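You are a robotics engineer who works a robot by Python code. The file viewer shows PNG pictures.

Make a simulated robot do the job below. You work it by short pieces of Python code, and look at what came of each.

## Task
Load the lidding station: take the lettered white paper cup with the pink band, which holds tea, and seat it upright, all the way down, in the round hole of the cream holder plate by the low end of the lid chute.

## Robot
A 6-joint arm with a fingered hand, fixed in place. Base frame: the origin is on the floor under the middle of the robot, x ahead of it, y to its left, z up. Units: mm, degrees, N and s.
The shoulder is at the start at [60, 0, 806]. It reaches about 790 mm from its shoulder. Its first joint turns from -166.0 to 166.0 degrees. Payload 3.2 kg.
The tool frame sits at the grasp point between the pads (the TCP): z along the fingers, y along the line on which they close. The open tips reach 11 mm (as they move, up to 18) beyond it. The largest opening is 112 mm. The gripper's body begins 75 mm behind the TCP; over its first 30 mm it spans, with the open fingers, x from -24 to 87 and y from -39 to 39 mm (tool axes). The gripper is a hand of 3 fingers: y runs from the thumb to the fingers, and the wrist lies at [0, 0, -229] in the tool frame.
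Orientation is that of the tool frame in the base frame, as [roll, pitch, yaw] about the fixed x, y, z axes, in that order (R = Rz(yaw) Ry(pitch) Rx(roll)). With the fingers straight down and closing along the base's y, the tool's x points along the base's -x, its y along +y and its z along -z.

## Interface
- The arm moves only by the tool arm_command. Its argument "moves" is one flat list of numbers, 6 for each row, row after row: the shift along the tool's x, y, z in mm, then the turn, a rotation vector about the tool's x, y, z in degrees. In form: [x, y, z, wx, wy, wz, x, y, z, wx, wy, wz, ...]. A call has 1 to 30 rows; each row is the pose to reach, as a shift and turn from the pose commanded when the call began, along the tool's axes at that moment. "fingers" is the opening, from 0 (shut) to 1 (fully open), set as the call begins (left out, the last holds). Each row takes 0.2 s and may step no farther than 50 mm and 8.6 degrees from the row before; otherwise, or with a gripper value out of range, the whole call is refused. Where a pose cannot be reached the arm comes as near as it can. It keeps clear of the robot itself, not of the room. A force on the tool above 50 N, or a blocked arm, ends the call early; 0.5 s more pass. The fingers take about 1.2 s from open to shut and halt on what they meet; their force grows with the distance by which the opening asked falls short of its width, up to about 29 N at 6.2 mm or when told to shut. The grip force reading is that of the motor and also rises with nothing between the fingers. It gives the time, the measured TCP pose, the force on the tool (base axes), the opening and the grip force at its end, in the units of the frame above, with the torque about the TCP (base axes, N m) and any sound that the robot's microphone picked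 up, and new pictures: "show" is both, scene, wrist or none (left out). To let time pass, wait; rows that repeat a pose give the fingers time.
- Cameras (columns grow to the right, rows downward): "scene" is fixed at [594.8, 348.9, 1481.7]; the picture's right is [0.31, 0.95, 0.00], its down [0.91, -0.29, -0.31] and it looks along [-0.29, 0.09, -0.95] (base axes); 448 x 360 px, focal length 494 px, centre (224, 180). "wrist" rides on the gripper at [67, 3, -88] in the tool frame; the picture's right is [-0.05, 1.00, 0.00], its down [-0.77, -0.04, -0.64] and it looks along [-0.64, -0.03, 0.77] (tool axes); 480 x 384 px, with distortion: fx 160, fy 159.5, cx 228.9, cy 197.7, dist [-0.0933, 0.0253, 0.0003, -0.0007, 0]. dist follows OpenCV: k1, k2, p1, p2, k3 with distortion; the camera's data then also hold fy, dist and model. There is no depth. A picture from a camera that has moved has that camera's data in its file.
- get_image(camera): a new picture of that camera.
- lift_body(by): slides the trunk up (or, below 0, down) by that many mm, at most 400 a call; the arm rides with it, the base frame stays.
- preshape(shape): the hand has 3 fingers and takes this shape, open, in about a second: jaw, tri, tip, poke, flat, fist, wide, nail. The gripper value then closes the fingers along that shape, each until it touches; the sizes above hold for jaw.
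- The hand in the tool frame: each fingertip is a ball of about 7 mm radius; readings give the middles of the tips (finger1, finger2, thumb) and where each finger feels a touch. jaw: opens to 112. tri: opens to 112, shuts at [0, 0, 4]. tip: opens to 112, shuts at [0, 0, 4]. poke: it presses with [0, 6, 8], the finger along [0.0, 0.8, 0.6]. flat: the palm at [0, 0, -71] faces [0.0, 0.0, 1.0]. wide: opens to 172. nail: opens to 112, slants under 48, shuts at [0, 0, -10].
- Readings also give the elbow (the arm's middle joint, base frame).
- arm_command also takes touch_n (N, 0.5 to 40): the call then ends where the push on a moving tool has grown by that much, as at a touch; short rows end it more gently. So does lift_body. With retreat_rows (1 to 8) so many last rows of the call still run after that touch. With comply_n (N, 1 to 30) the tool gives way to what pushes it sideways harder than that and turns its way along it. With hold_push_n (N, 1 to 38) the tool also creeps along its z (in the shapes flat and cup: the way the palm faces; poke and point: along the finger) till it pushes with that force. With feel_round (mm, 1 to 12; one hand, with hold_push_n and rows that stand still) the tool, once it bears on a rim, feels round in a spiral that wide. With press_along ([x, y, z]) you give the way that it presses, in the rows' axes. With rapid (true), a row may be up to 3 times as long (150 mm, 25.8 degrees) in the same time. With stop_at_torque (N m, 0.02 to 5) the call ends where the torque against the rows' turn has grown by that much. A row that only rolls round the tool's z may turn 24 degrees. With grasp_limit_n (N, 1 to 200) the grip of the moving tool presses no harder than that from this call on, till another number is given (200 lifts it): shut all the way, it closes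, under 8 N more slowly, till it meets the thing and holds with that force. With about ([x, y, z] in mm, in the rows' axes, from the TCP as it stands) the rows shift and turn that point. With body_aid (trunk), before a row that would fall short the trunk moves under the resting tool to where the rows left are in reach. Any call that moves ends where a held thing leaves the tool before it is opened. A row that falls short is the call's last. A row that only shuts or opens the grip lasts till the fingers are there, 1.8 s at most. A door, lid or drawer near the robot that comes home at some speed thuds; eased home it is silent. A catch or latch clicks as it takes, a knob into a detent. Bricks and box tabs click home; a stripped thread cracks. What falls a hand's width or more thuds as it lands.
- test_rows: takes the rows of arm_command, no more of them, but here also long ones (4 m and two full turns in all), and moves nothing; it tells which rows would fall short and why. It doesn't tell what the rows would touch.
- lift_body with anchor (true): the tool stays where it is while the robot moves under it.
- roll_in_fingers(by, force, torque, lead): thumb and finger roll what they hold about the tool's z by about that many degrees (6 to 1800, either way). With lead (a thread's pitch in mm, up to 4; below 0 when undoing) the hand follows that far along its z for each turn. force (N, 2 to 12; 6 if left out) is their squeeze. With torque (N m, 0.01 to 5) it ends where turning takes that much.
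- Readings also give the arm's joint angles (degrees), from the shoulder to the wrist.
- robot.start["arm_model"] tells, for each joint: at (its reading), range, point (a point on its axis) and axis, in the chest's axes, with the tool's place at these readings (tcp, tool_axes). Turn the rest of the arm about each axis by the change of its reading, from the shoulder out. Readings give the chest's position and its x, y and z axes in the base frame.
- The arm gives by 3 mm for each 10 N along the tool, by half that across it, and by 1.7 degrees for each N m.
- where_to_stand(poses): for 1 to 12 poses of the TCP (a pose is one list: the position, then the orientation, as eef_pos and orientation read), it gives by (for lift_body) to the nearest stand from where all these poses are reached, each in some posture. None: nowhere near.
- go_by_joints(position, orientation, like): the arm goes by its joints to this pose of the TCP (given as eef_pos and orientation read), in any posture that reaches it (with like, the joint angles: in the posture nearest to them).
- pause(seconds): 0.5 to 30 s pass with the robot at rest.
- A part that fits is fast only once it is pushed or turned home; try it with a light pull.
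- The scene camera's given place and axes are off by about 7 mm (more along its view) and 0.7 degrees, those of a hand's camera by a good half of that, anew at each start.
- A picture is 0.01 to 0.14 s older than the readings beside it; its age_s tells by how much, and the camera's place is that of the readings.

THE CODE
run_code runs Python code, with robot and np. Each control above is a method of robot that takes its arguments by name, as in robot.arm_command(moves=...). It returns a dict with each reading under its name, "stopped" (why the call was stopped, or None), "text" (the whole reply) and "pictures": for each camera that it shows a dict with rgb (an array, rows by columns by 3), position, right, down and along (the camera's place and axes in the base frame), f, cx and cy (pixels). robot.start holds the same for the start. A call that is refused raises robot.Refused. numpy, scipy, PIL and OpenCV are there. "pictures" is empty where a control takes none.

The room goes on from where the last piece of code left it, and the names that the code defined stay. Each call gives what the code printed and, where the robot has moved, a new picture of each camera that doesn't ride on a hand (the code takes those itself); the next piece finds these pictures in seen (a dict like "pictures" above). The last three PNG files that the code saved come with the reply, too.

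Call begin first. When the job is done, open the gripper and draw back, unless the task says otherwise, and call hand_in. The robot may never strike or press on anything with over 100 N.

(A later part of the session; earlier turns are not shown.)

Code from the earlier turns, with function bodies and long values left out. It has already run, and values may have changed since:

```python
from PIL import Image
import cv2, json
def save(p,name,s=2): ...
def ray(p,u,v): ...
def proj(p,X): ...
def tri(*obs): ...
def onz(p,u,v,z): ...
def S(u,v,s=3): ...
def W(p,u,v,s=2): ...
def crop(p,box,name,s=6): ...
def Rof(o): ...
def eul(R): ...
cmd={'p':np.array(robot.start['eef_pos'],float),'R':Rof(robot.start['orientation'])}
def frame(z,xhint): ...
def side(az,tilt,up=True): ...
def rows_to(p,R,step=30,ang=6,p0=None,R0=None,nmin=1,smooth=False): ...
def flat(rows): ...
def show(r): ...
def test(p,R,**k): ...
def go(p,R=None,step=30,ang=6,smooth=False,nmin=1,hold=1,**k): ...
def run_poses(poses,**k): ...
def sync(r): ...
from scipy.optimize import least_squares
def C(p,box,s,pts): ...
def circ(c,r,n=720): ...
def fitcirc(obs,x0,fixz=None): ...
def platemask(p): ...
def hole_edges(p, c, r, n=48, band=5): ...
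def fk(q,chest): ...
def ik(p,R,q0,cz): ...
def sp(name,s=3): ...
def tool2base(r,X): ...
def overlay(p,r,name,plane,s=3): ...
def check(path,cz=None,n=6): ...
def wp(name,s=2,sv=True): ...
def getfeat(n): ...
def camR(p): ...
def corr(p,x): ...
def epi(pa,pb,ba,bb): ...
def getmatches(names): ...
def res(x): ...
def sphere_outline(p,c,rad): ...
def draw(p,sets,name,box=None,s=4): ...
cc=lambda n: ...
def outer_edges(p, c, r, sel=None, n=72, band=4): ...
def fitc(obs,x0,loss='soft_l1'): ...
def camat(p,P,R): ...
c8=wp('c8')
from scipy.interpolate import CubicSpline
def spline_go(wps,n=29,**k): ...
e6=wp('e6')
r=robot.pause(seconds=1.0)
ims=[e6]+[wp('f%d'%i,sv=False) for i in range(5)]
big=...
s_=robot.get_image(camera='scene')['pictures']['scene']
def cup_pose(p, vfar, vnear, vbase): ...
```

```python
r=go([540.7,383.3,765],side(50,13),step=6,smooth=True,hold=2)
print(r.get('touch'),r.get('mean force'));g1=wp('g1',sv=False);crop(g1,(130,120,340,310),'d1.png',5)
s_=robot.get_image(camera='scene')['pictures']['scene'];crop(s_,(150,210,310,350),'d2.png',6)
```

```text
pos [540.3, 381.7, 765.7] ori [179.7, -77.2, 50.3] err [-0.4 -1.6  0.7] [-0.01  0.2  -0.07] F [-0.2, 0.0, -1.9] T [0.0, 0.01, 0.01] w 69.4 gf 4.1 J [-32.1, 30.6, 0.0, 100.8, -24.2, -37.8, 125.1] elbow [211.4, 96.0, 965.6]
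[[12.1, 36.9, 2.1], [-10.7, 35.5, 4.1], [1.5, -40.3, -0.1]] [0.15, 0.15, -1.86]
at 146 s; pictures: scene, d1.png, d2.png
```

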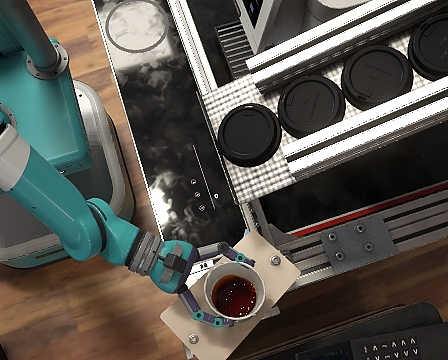

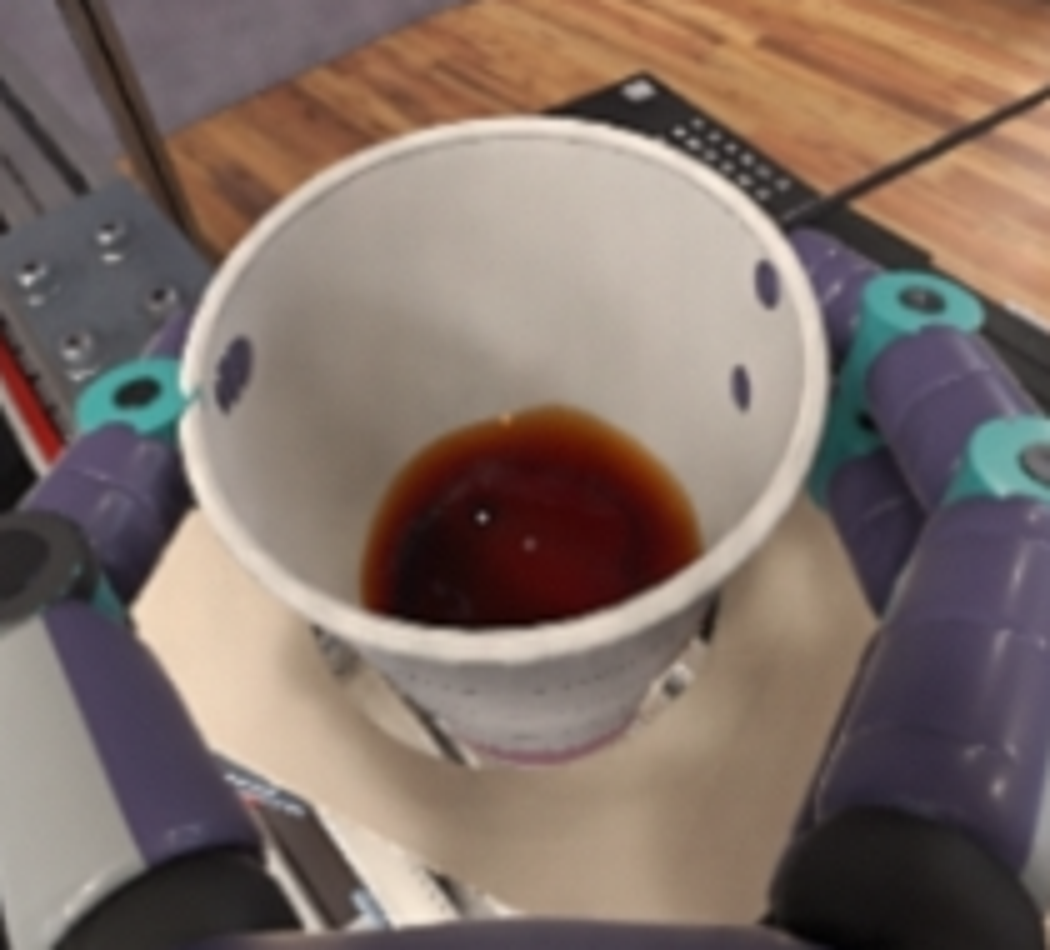

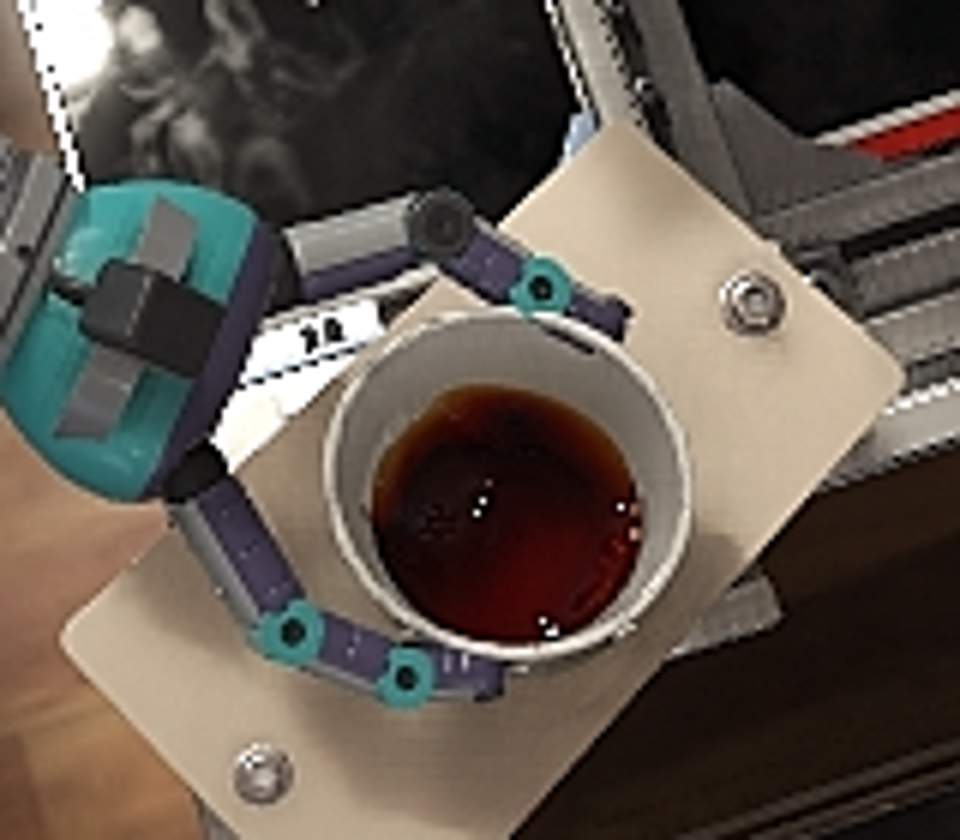

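```python
r=go([539.6,384.3,742],step=4,smooth=True,hold=3)
print(r.get('touch'),r.get('mean force'));g2=wp('g2',sv=False);crop(g2,(130,120,340,310),'d1.png',5)
log=[]
for z in (738,735,732,730):
    r=go([539.6,384.3,z],step=1.5,hold=5,touch_n=3)
    mf=r.get('mean force');print(z,mf,r.get('touch'))
    if r['stopped'] or (mf and mf[2]>-0.6): break
g3=wp('g3',sv=False);crop(g3,(130,120,340,310),'d2.png',5)
```

```text
pos [538.8, 384.9, 742.4] ori [179.6, -77.2, 50.4] err [-0.8  0.6  0.4] [-0.01  0.2  -0.09] F [0.2, 0.2, -1.5] T [0.03, 0.0, -0.02] w 69.4 gf 3.8 J [-32.5, 33.3, 0.0, 102.1, -19.5, -41.7, 122.0] elbow [220.1, 103.3, 954.2]
[[12.3, 37.2, 2.0], [-9.9, 34.6, 3.7], [0.6, -40.1, 0.4]] [0.02, -0.21, -1.32]
pos [539.4, 384.8, 740.4] ori [179.7, -77.2, 50.3] err [-0.2  0.5  2.4] [-0.01  0.2  -0.07] F [0.7, 0.0, -1.5] T [0.05, -0.07, -0.02] w 69.4 gf 3.6 J [-32.5, 33.8, 0.0, 102.0, -19.1, -42.1, 121.8] elbow [221.9, 102.6, 950.2]
738 [-0.01, 0.11, -1.71] [[12.3, 37.7, 2.2], [-9.6, 34.5, 4.4], [2.0, -39.6, 0.7]]
pos [539.3, 384.5, 735.1] ori [179.7, -77.2, 50.3] err [-0.3  0.2  0.1] [-0.01  0.2  -0.07] F [0.3, 0.0, -1.4] T [-0.02, 0.0, -0.01] w 69.5 gf 3.9 J [-32.5, 34.0, 0.0, 102.4, -18.4, -42.8, 121.4] elbow [224.0, 106.4, 953.9]
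735 [-0.03, 0.23, -1.41] [[11.4, 37.1, 1.3], [-9.8, 35.1, 4.4], [0.8, -40.0, -1.2]]
pos [538.8, 385.8, 734.4] ori [179.7, -77.2, 50.3] err [-0.8  1.5  2.4] [-0.01  0.2  -0.07] F [-0.5, 0.0, 0.1] T [0.04, -0.02, 0.0] w 69.5 gf 3.3 J [-32.5, 34.4, 0.0, 102.5, -17.9, -43.2, 121.1] elbow [224.9, 102.0, 954.5]
732 [0.27, 0.05, -0.28] [[11.9, 37.2, 2.4], [-10.7, 35.3, 4.6], [1.3, -40.8, -1.2]]
at 160 s; pictures: scene, d1.png, d2.png
```

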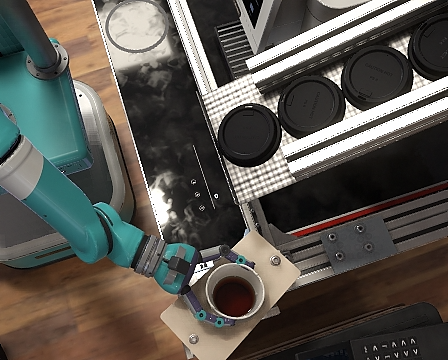

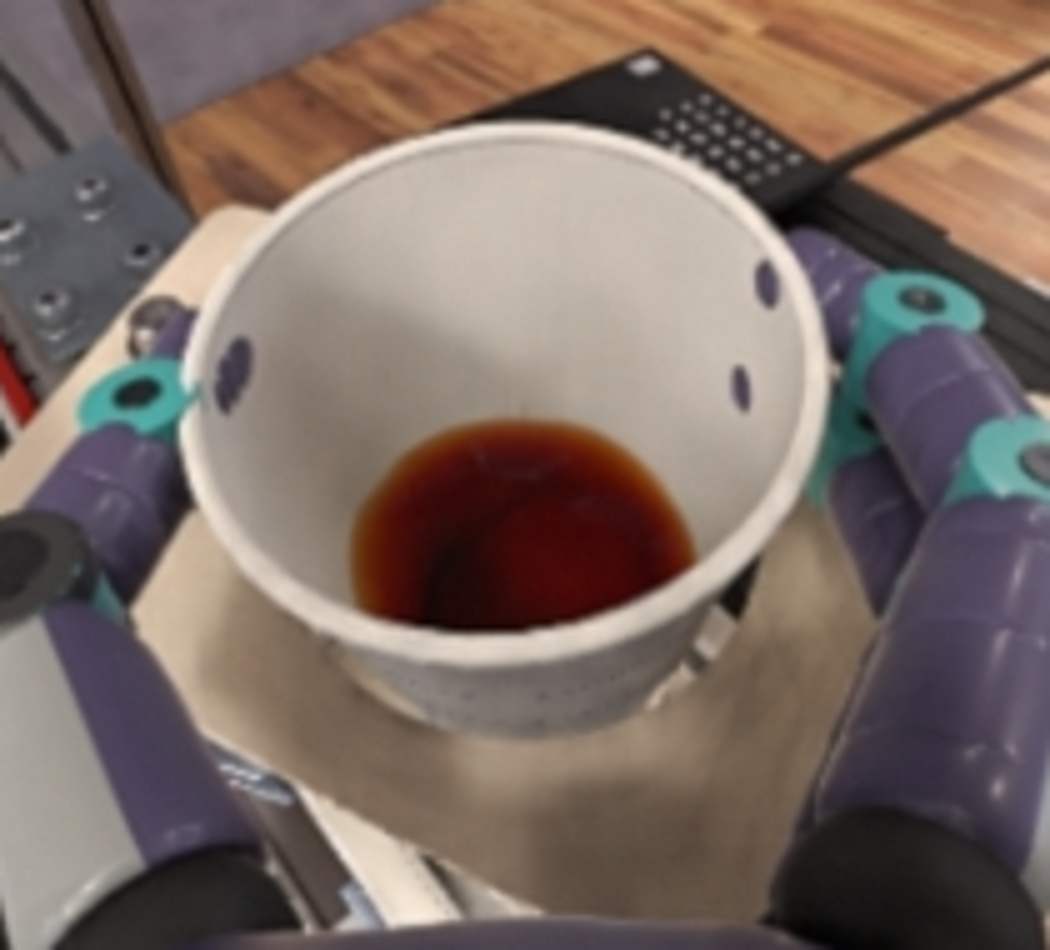

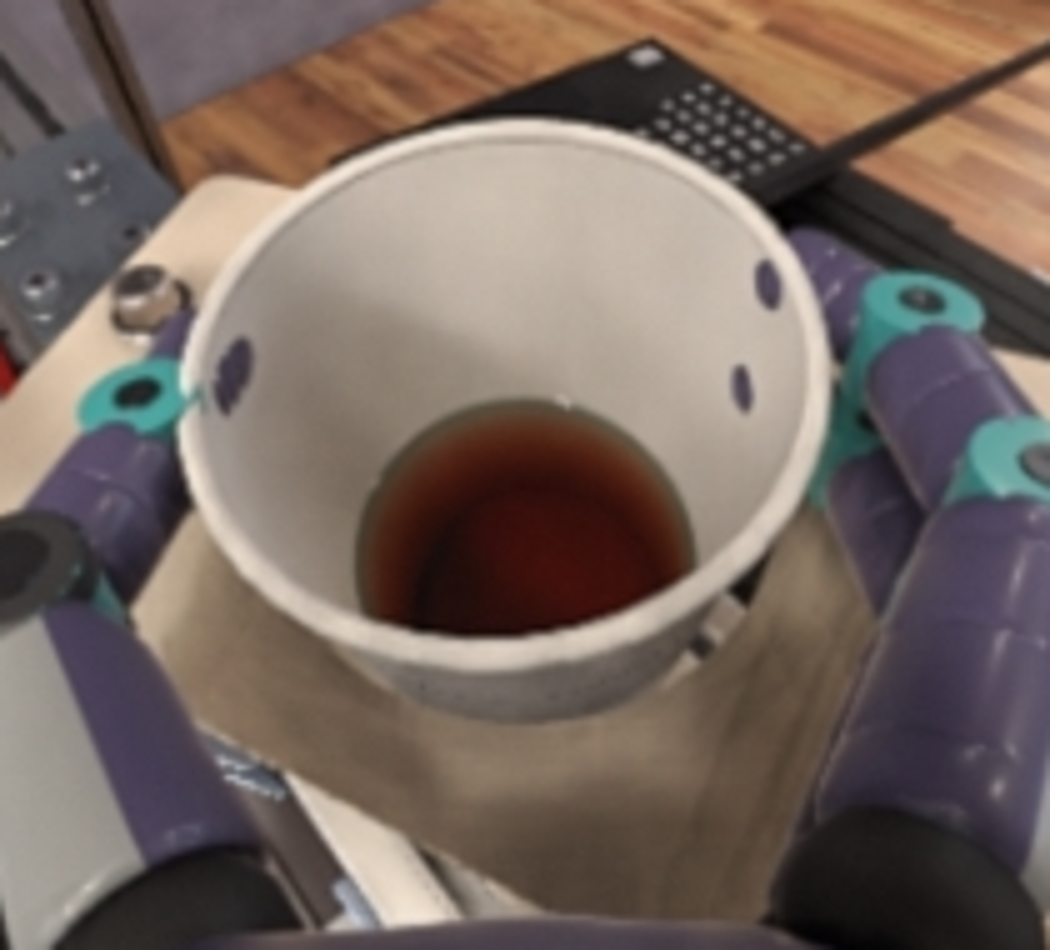

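```python
r=go([539.6,384.3,730.5],step=0.75,hold=6,touch_n=4);print(r.get('mean force'))
r=go([539.6,384.3,731.5],step=1,hold=2)
for f in (0.68,0.74,0.80):
    r=go(cmd['p'],hold=2,fingers=f);print(r.get('touch'),r.get('mean force'))
r=go(cmd['p'],hold=4,fingers=1.0);print(r.get('touch'),r.get('mean force'),r['text'])
g4=wp('g4')
```

```text
pos [539.6, 384.6, 732.1] ori [179.8, -77.2, 50.2] err [0.  0.3 1.6] [-0.01  0.2  -0.04] F [1.1, -0.5, 1.8] T [0.0, 0.04, -0.02] w 69.4 gf 3.9 J [-32.4, 34.5, 0.0, 102.7, -17.8, -43.5, 121.1] elbow [224.9, 102.0, 954.5]
[0.59, -0.06, 1.28]
pos [539.6, 384.8, 732.5] ori [179.8, -77.2, 50.3] err [0.  0.5 1. ] [ 0.09  0.2  -0.07] F [0.4, 0.4, -1.8] T [-0.01, -0.01, -0.01] w 69.4 gf 3.9 J [-32.4, 34.4, 0.0, 102.7, -17.9, -43.4, 121.1] elbow [224.9, 102.0, 954.5]
pos [539.6, 384.8, 732.3] ori [179.8, -77.2, 50.2] err [0.  0.5 0.8] [-0.01  0.2  -0.04] F [-0.3, 0.3, -0.2] T [-0.01, 0.0, 0.02] w 75.5 gf 0.1 J [-32.4, 34.4, 0.0, 102.7, -17.9, -43.4, 121.1] elbow [224.9, 102.0, 954.5]
[[11.6, 42.7, 0.2], None, None] [0.41, -0.08, -0.16]
pos [539.7, 384.7, 732.4] ori [179.9, -77.2, 50.3] err [0.1 0.4 0.9] [ 0.19  0.2  -0.07] F [0.5, -0.3, -0.3] T [0.01, -0.02, 0.0] w 83.5 gf 0.0 J [-32.4, 34.4, 0.0, 102.7, -17.9, -43.4, 121.1] elbow [224.9, 102.0, 954.5]
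[[10.9, 46.0, 0.8], None, None] [0.19, -0.17, -0.05]
pos [539.6, 384.8, 732.4] ori [179.9, -77.2, 50.3] err [0.  0.5 0.9] [ 0.19  0.2  -0.07] F [0.6, -0.2, 0.9] T [-0.01, 0.0, 0.0] w 89.2 gf 0.1 J [-32.4, 34.4, 0.0, 102.7, -17.9, -43.4, 121.1] elbow [224.9, 102.0, 954.5]
None [0.3, 0.13, -0.12]
pos [539.6, 384.8, 732.4] ori [179.8, -77.2, 50.4] err [0.  0.5 0.9] [ 0.19  0.2  -0.09] F [-0.6, 0.3, 0.3] T [0.02, -0.02, 0.01] w 111.6 gf 0.1 J [-32.4, 34.4, 0.0, 102.7, -17.9, -43.4, 121.1] elbow [224.9, 102.0, 954.5]
None [-0.08, -0.06, 0.01] clock: 167.7
eef_pos: [539.6, 384.8, 732.4]
orientation: [179.8, -77.2, 50.4]
wrist_force: [-0.6, 0.3, 0.3]
mean force: [-0.08, -0.06, 0.01]
ft_torque: [0.02, -0.02, 0.01]
grip_width: 111.6
grip_force: 0.1
shape: jaw
fingertips: [[9.7, 62.4, 4.2], [-10.2, 62.9, 4.0], [-0.1, -63.9, 3.7]]
joint angles: [-32.4, 34.4, 0.0, 102.7, -17.9, -43.4, 121.1]
elbow: [224.9, 102.0, 954.5]
joints allow a turn about the tool's z of: [50.0, -290.0]
trunk travel left (down, up): [-209.0, 381.0]
chest position: [-0.4, -0.3, 725.7]
chest axes: [[1.0, 0.0, 0.0], [0.0, 1.0, -0.0001], [0.0, 0.0001, 1.0]]
at 168 s; pictures: scene, g4.png
```

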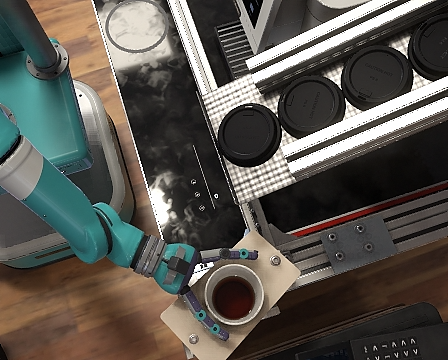

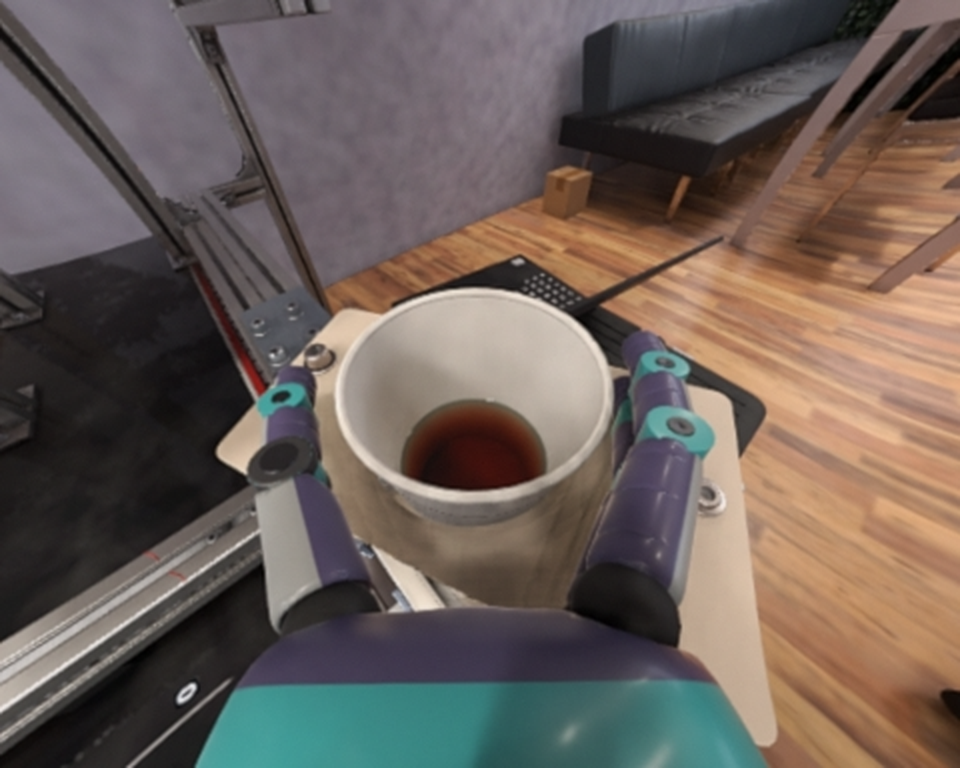

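```python
r=go([520,361,775],step=10,smooth=True,hold=1)
r=go([480,315,775],side(50,10),hold=2);k1=wp('k1')
r=go([420,330,730],side(30,5),hold=2);k2=wp('k2')
r=go([400,340,690],side(25,0),hold=2,touch_n=5);k3=wp('k3')
```

```text
pos [520.1, 360.1, 776.2] ori [179.8, -77.2, 50.4] err [ 0.1 -0.9  1.2] [ 0.19  0.2  -0.09] F [0.1, 0.5, -0.1] T [-0.03, -0.02, -0.03] w 111.6 gf 0.1 J [-30.8, 25.0, 0.0, 108.1, -24.2, -40.1, 125.4] elbow [193.8, 78.9, 982.6]
pos [482.2, 314.1, 775.5] ori [179.2, -79.9, 50.9] err [ 2.2 -0.9  0.5] [ 0.09 -0.1  -0.16] F [-0.2, 0.2, 0.5] T [-0.04, 0.03, -0.01] w 111.6 gf 0.1 J [-27.0, 17.5, 0.0, 124.0, -18.5, -53.0, 123.8] elbow [167.8, 56.1, 997.4]
pos [421.1, 328.4, 729.2] ori [-179.7, -84.8, 29.8] err [ 1.1 -1.6 -0.8] [ 0.1  -0.2   0.02] F [-0.4, -0.2, -0.4] T [0.01, 0.0, 0.01] w 111.6 gf 0.0 J [-52.6, 23.6, 0.0, 136.7, 46.8, -78.7, 104.3] elbow [150.6, 119.5, 984.1]
pos [400.5, 338.5, 688.3] ori [56.2, -89.9, 149.1] err [ 0.5 -1.5 -1.7] [ 0.3   0.06 -0.08] F [0.7, -0.3, -0.3] T [-0.01, 0.01, -0.01] w 111.6 gf 0.1 J [-61.0, 37.1, 0.0, 134.8, 67.2, -100.6, 116.2] elbow [159.9, 178.5, 942.4]
at 175 s; pictures: scene, k1.png, k2.png, k3.png
```

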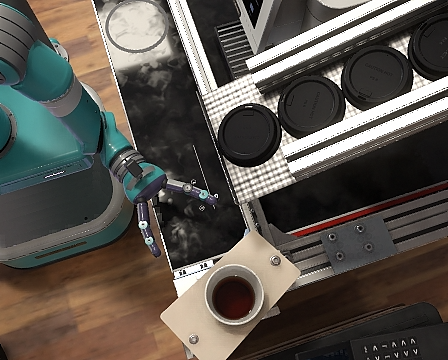

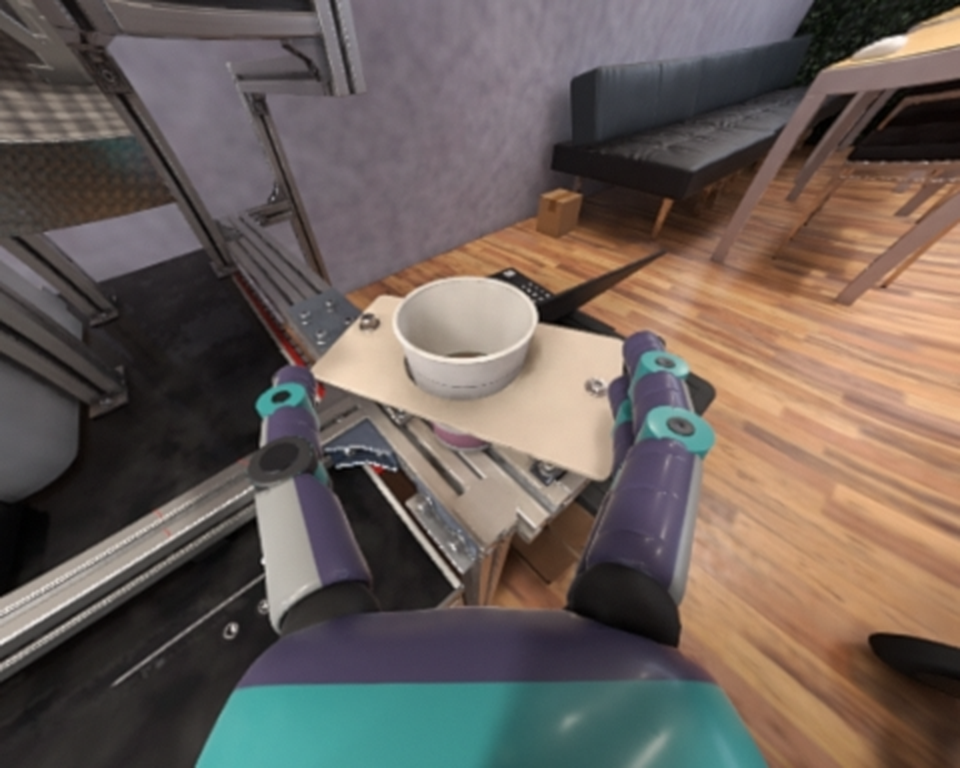

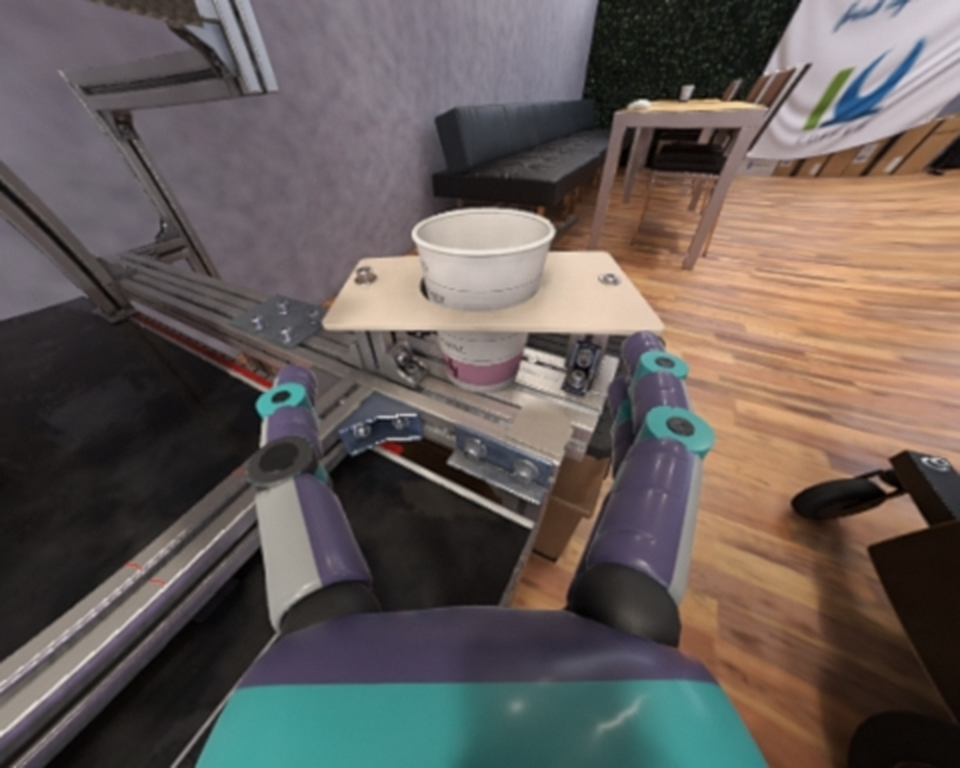

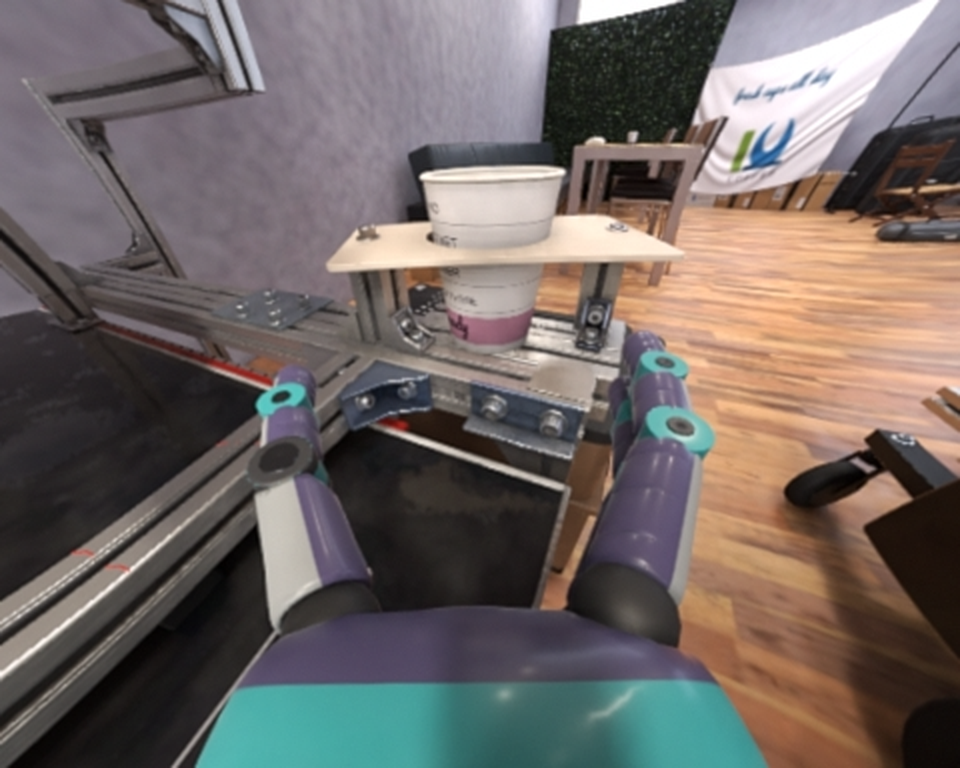

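```python
E=sum([outer_edges(cc(n),[541,382,743],45,band=4) for n in ('k1','k2','k3','g4')],[]);print(len(E))
for nm in ('k3','k1'):
    draw(cc(nm),[(circ([540.5,382,743],44.5,90),(0,255,0)),(circ([540.5,382,631],30,60),(0,255,0)),(circ([540,384.3,707.5],41.2,60),(255,0,0))],nm+'.png',(170,70,310,190) if nm=='k3' else (170,125,310,245),7)
r=go([380,320,760],side(35,5))
r=go([400,260,880],side(45,10),hold=2)
r=robot.pause(seconds=2);print(r['text'])
k4=wp('k4')
```

```text
165
pos [379.3, 320.6, 762.0] ori [178.1, -85.2, 36.8] err [-0.7  0.6  2. ] [-0.11  0.2  -0.15] F [-0.3, 0.6, -0.3] T [-0.02, 0.04, -0.02] w 111.6 gf 0.0 J [-55.2, 12.7, 0.0, 144.5, 43.8, -75.4, 102.4] elbow [116.8, 83.3, 1007.6]
pos [400.6, 260.5, 880.3] ori [179.4, -80.1, 45.5] err [0.6 0.5 0.3] [-0.11  0.1  -0.09] F [-0.3, 0.0, 0.3] T [0.03, 0.02, -0.01] w 111.6 gf 0.1 J [-29.4, -13.6, 0.0, 133.8, -31.0, -28.7, 130.1] elbow [28.8, -15.6, 1021.4]
clock: 179.2
eef_pos: [400.6, 260.6, 879.9]
orientation: [179.0, -80.2, 45.7]
wrist_force: [0.1, 0.5, 0.5]
mean force: [-0.06, -0.16, 0.07]
ft_torque: [-0.01, -0.01, -0.02]
grip_width: 111.6
grip_force: 0.0
shape: jaw
fingertips: [[9.7, 62.4, 4.2], [-9.3, 63.7, 5.8], [-0.1, -63.9, 3.7]]
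joint angles: [-29.4, -13.5, 0.0, 133.9, -30.8, -28.9, 129.9]
elbow: [28.8, -15.6, 1021.4]
trunk travel left (down, up): [-209.0, 381.0]
chest position: [-0.4, -0.3, 725.7]
chest axes: [[1.0, 0.0, 0.0001], [0.0, 1.0, -0.0001], [-0.0001, 0.0001, 1.0]]
at 179 s; pictures: scene, k3.png, k1.png, k4.png
```

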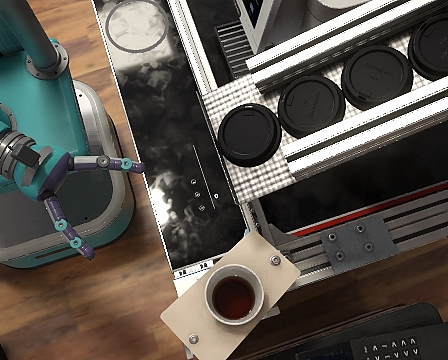

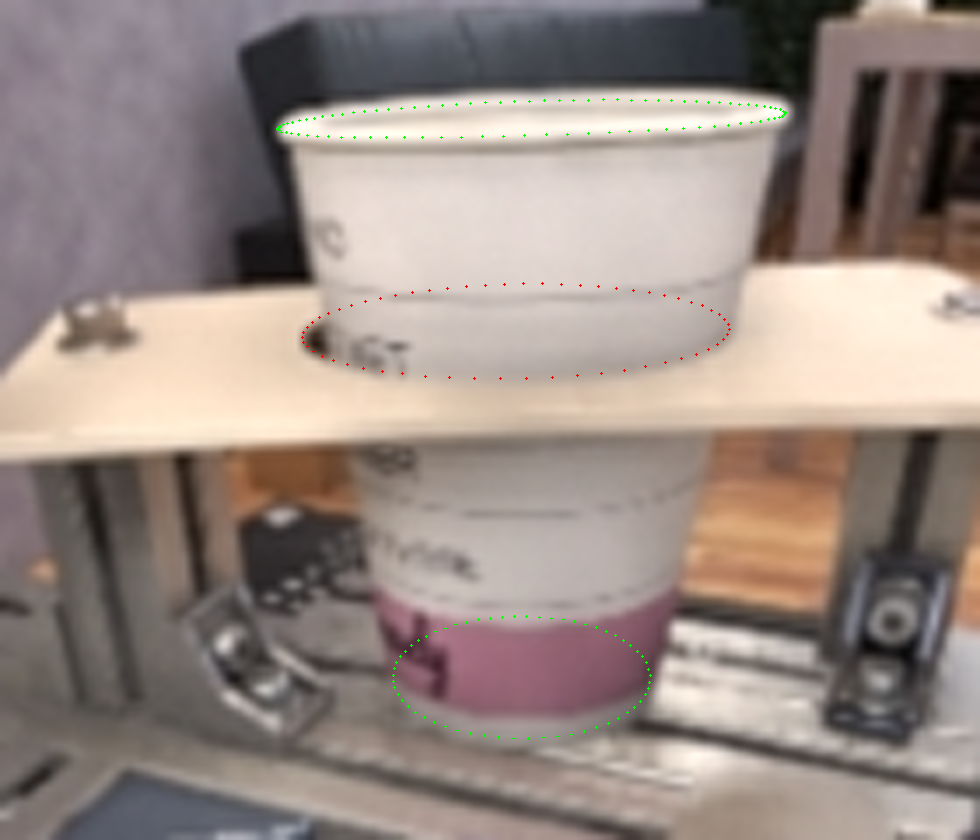

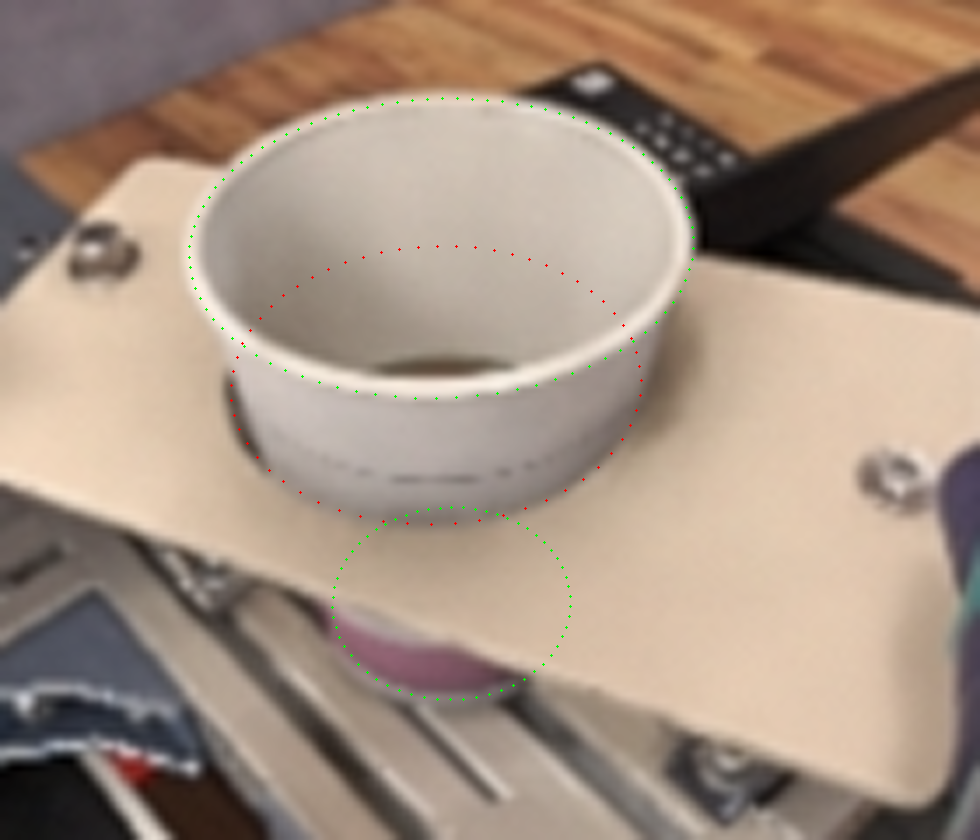

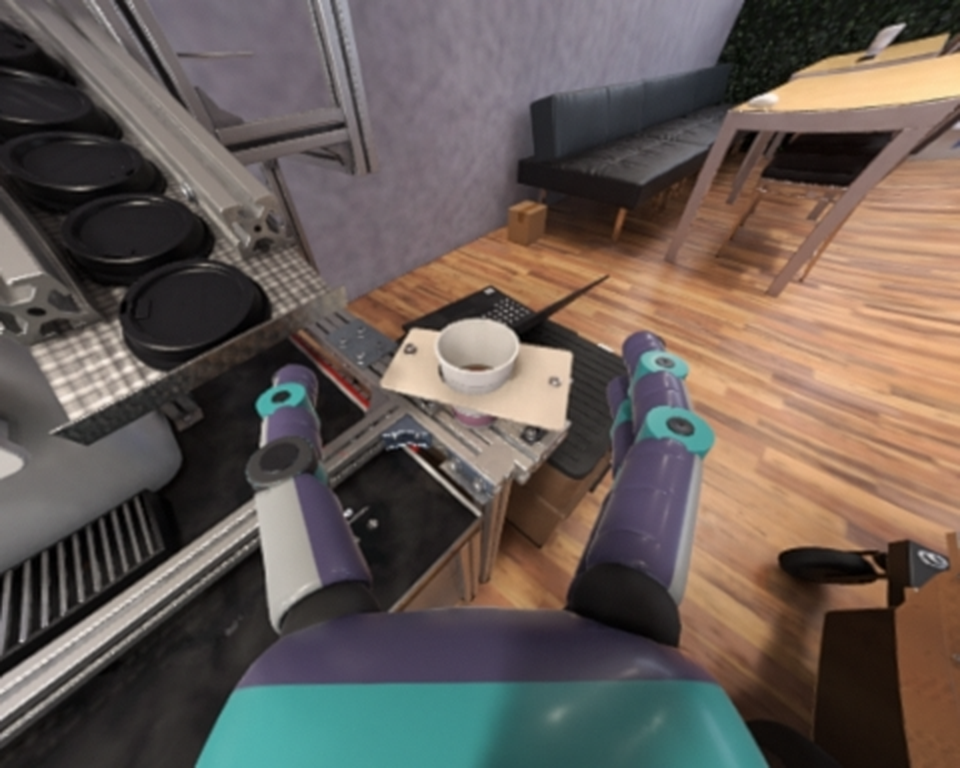

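Request:
hand_in()

```text
Handed in.
```

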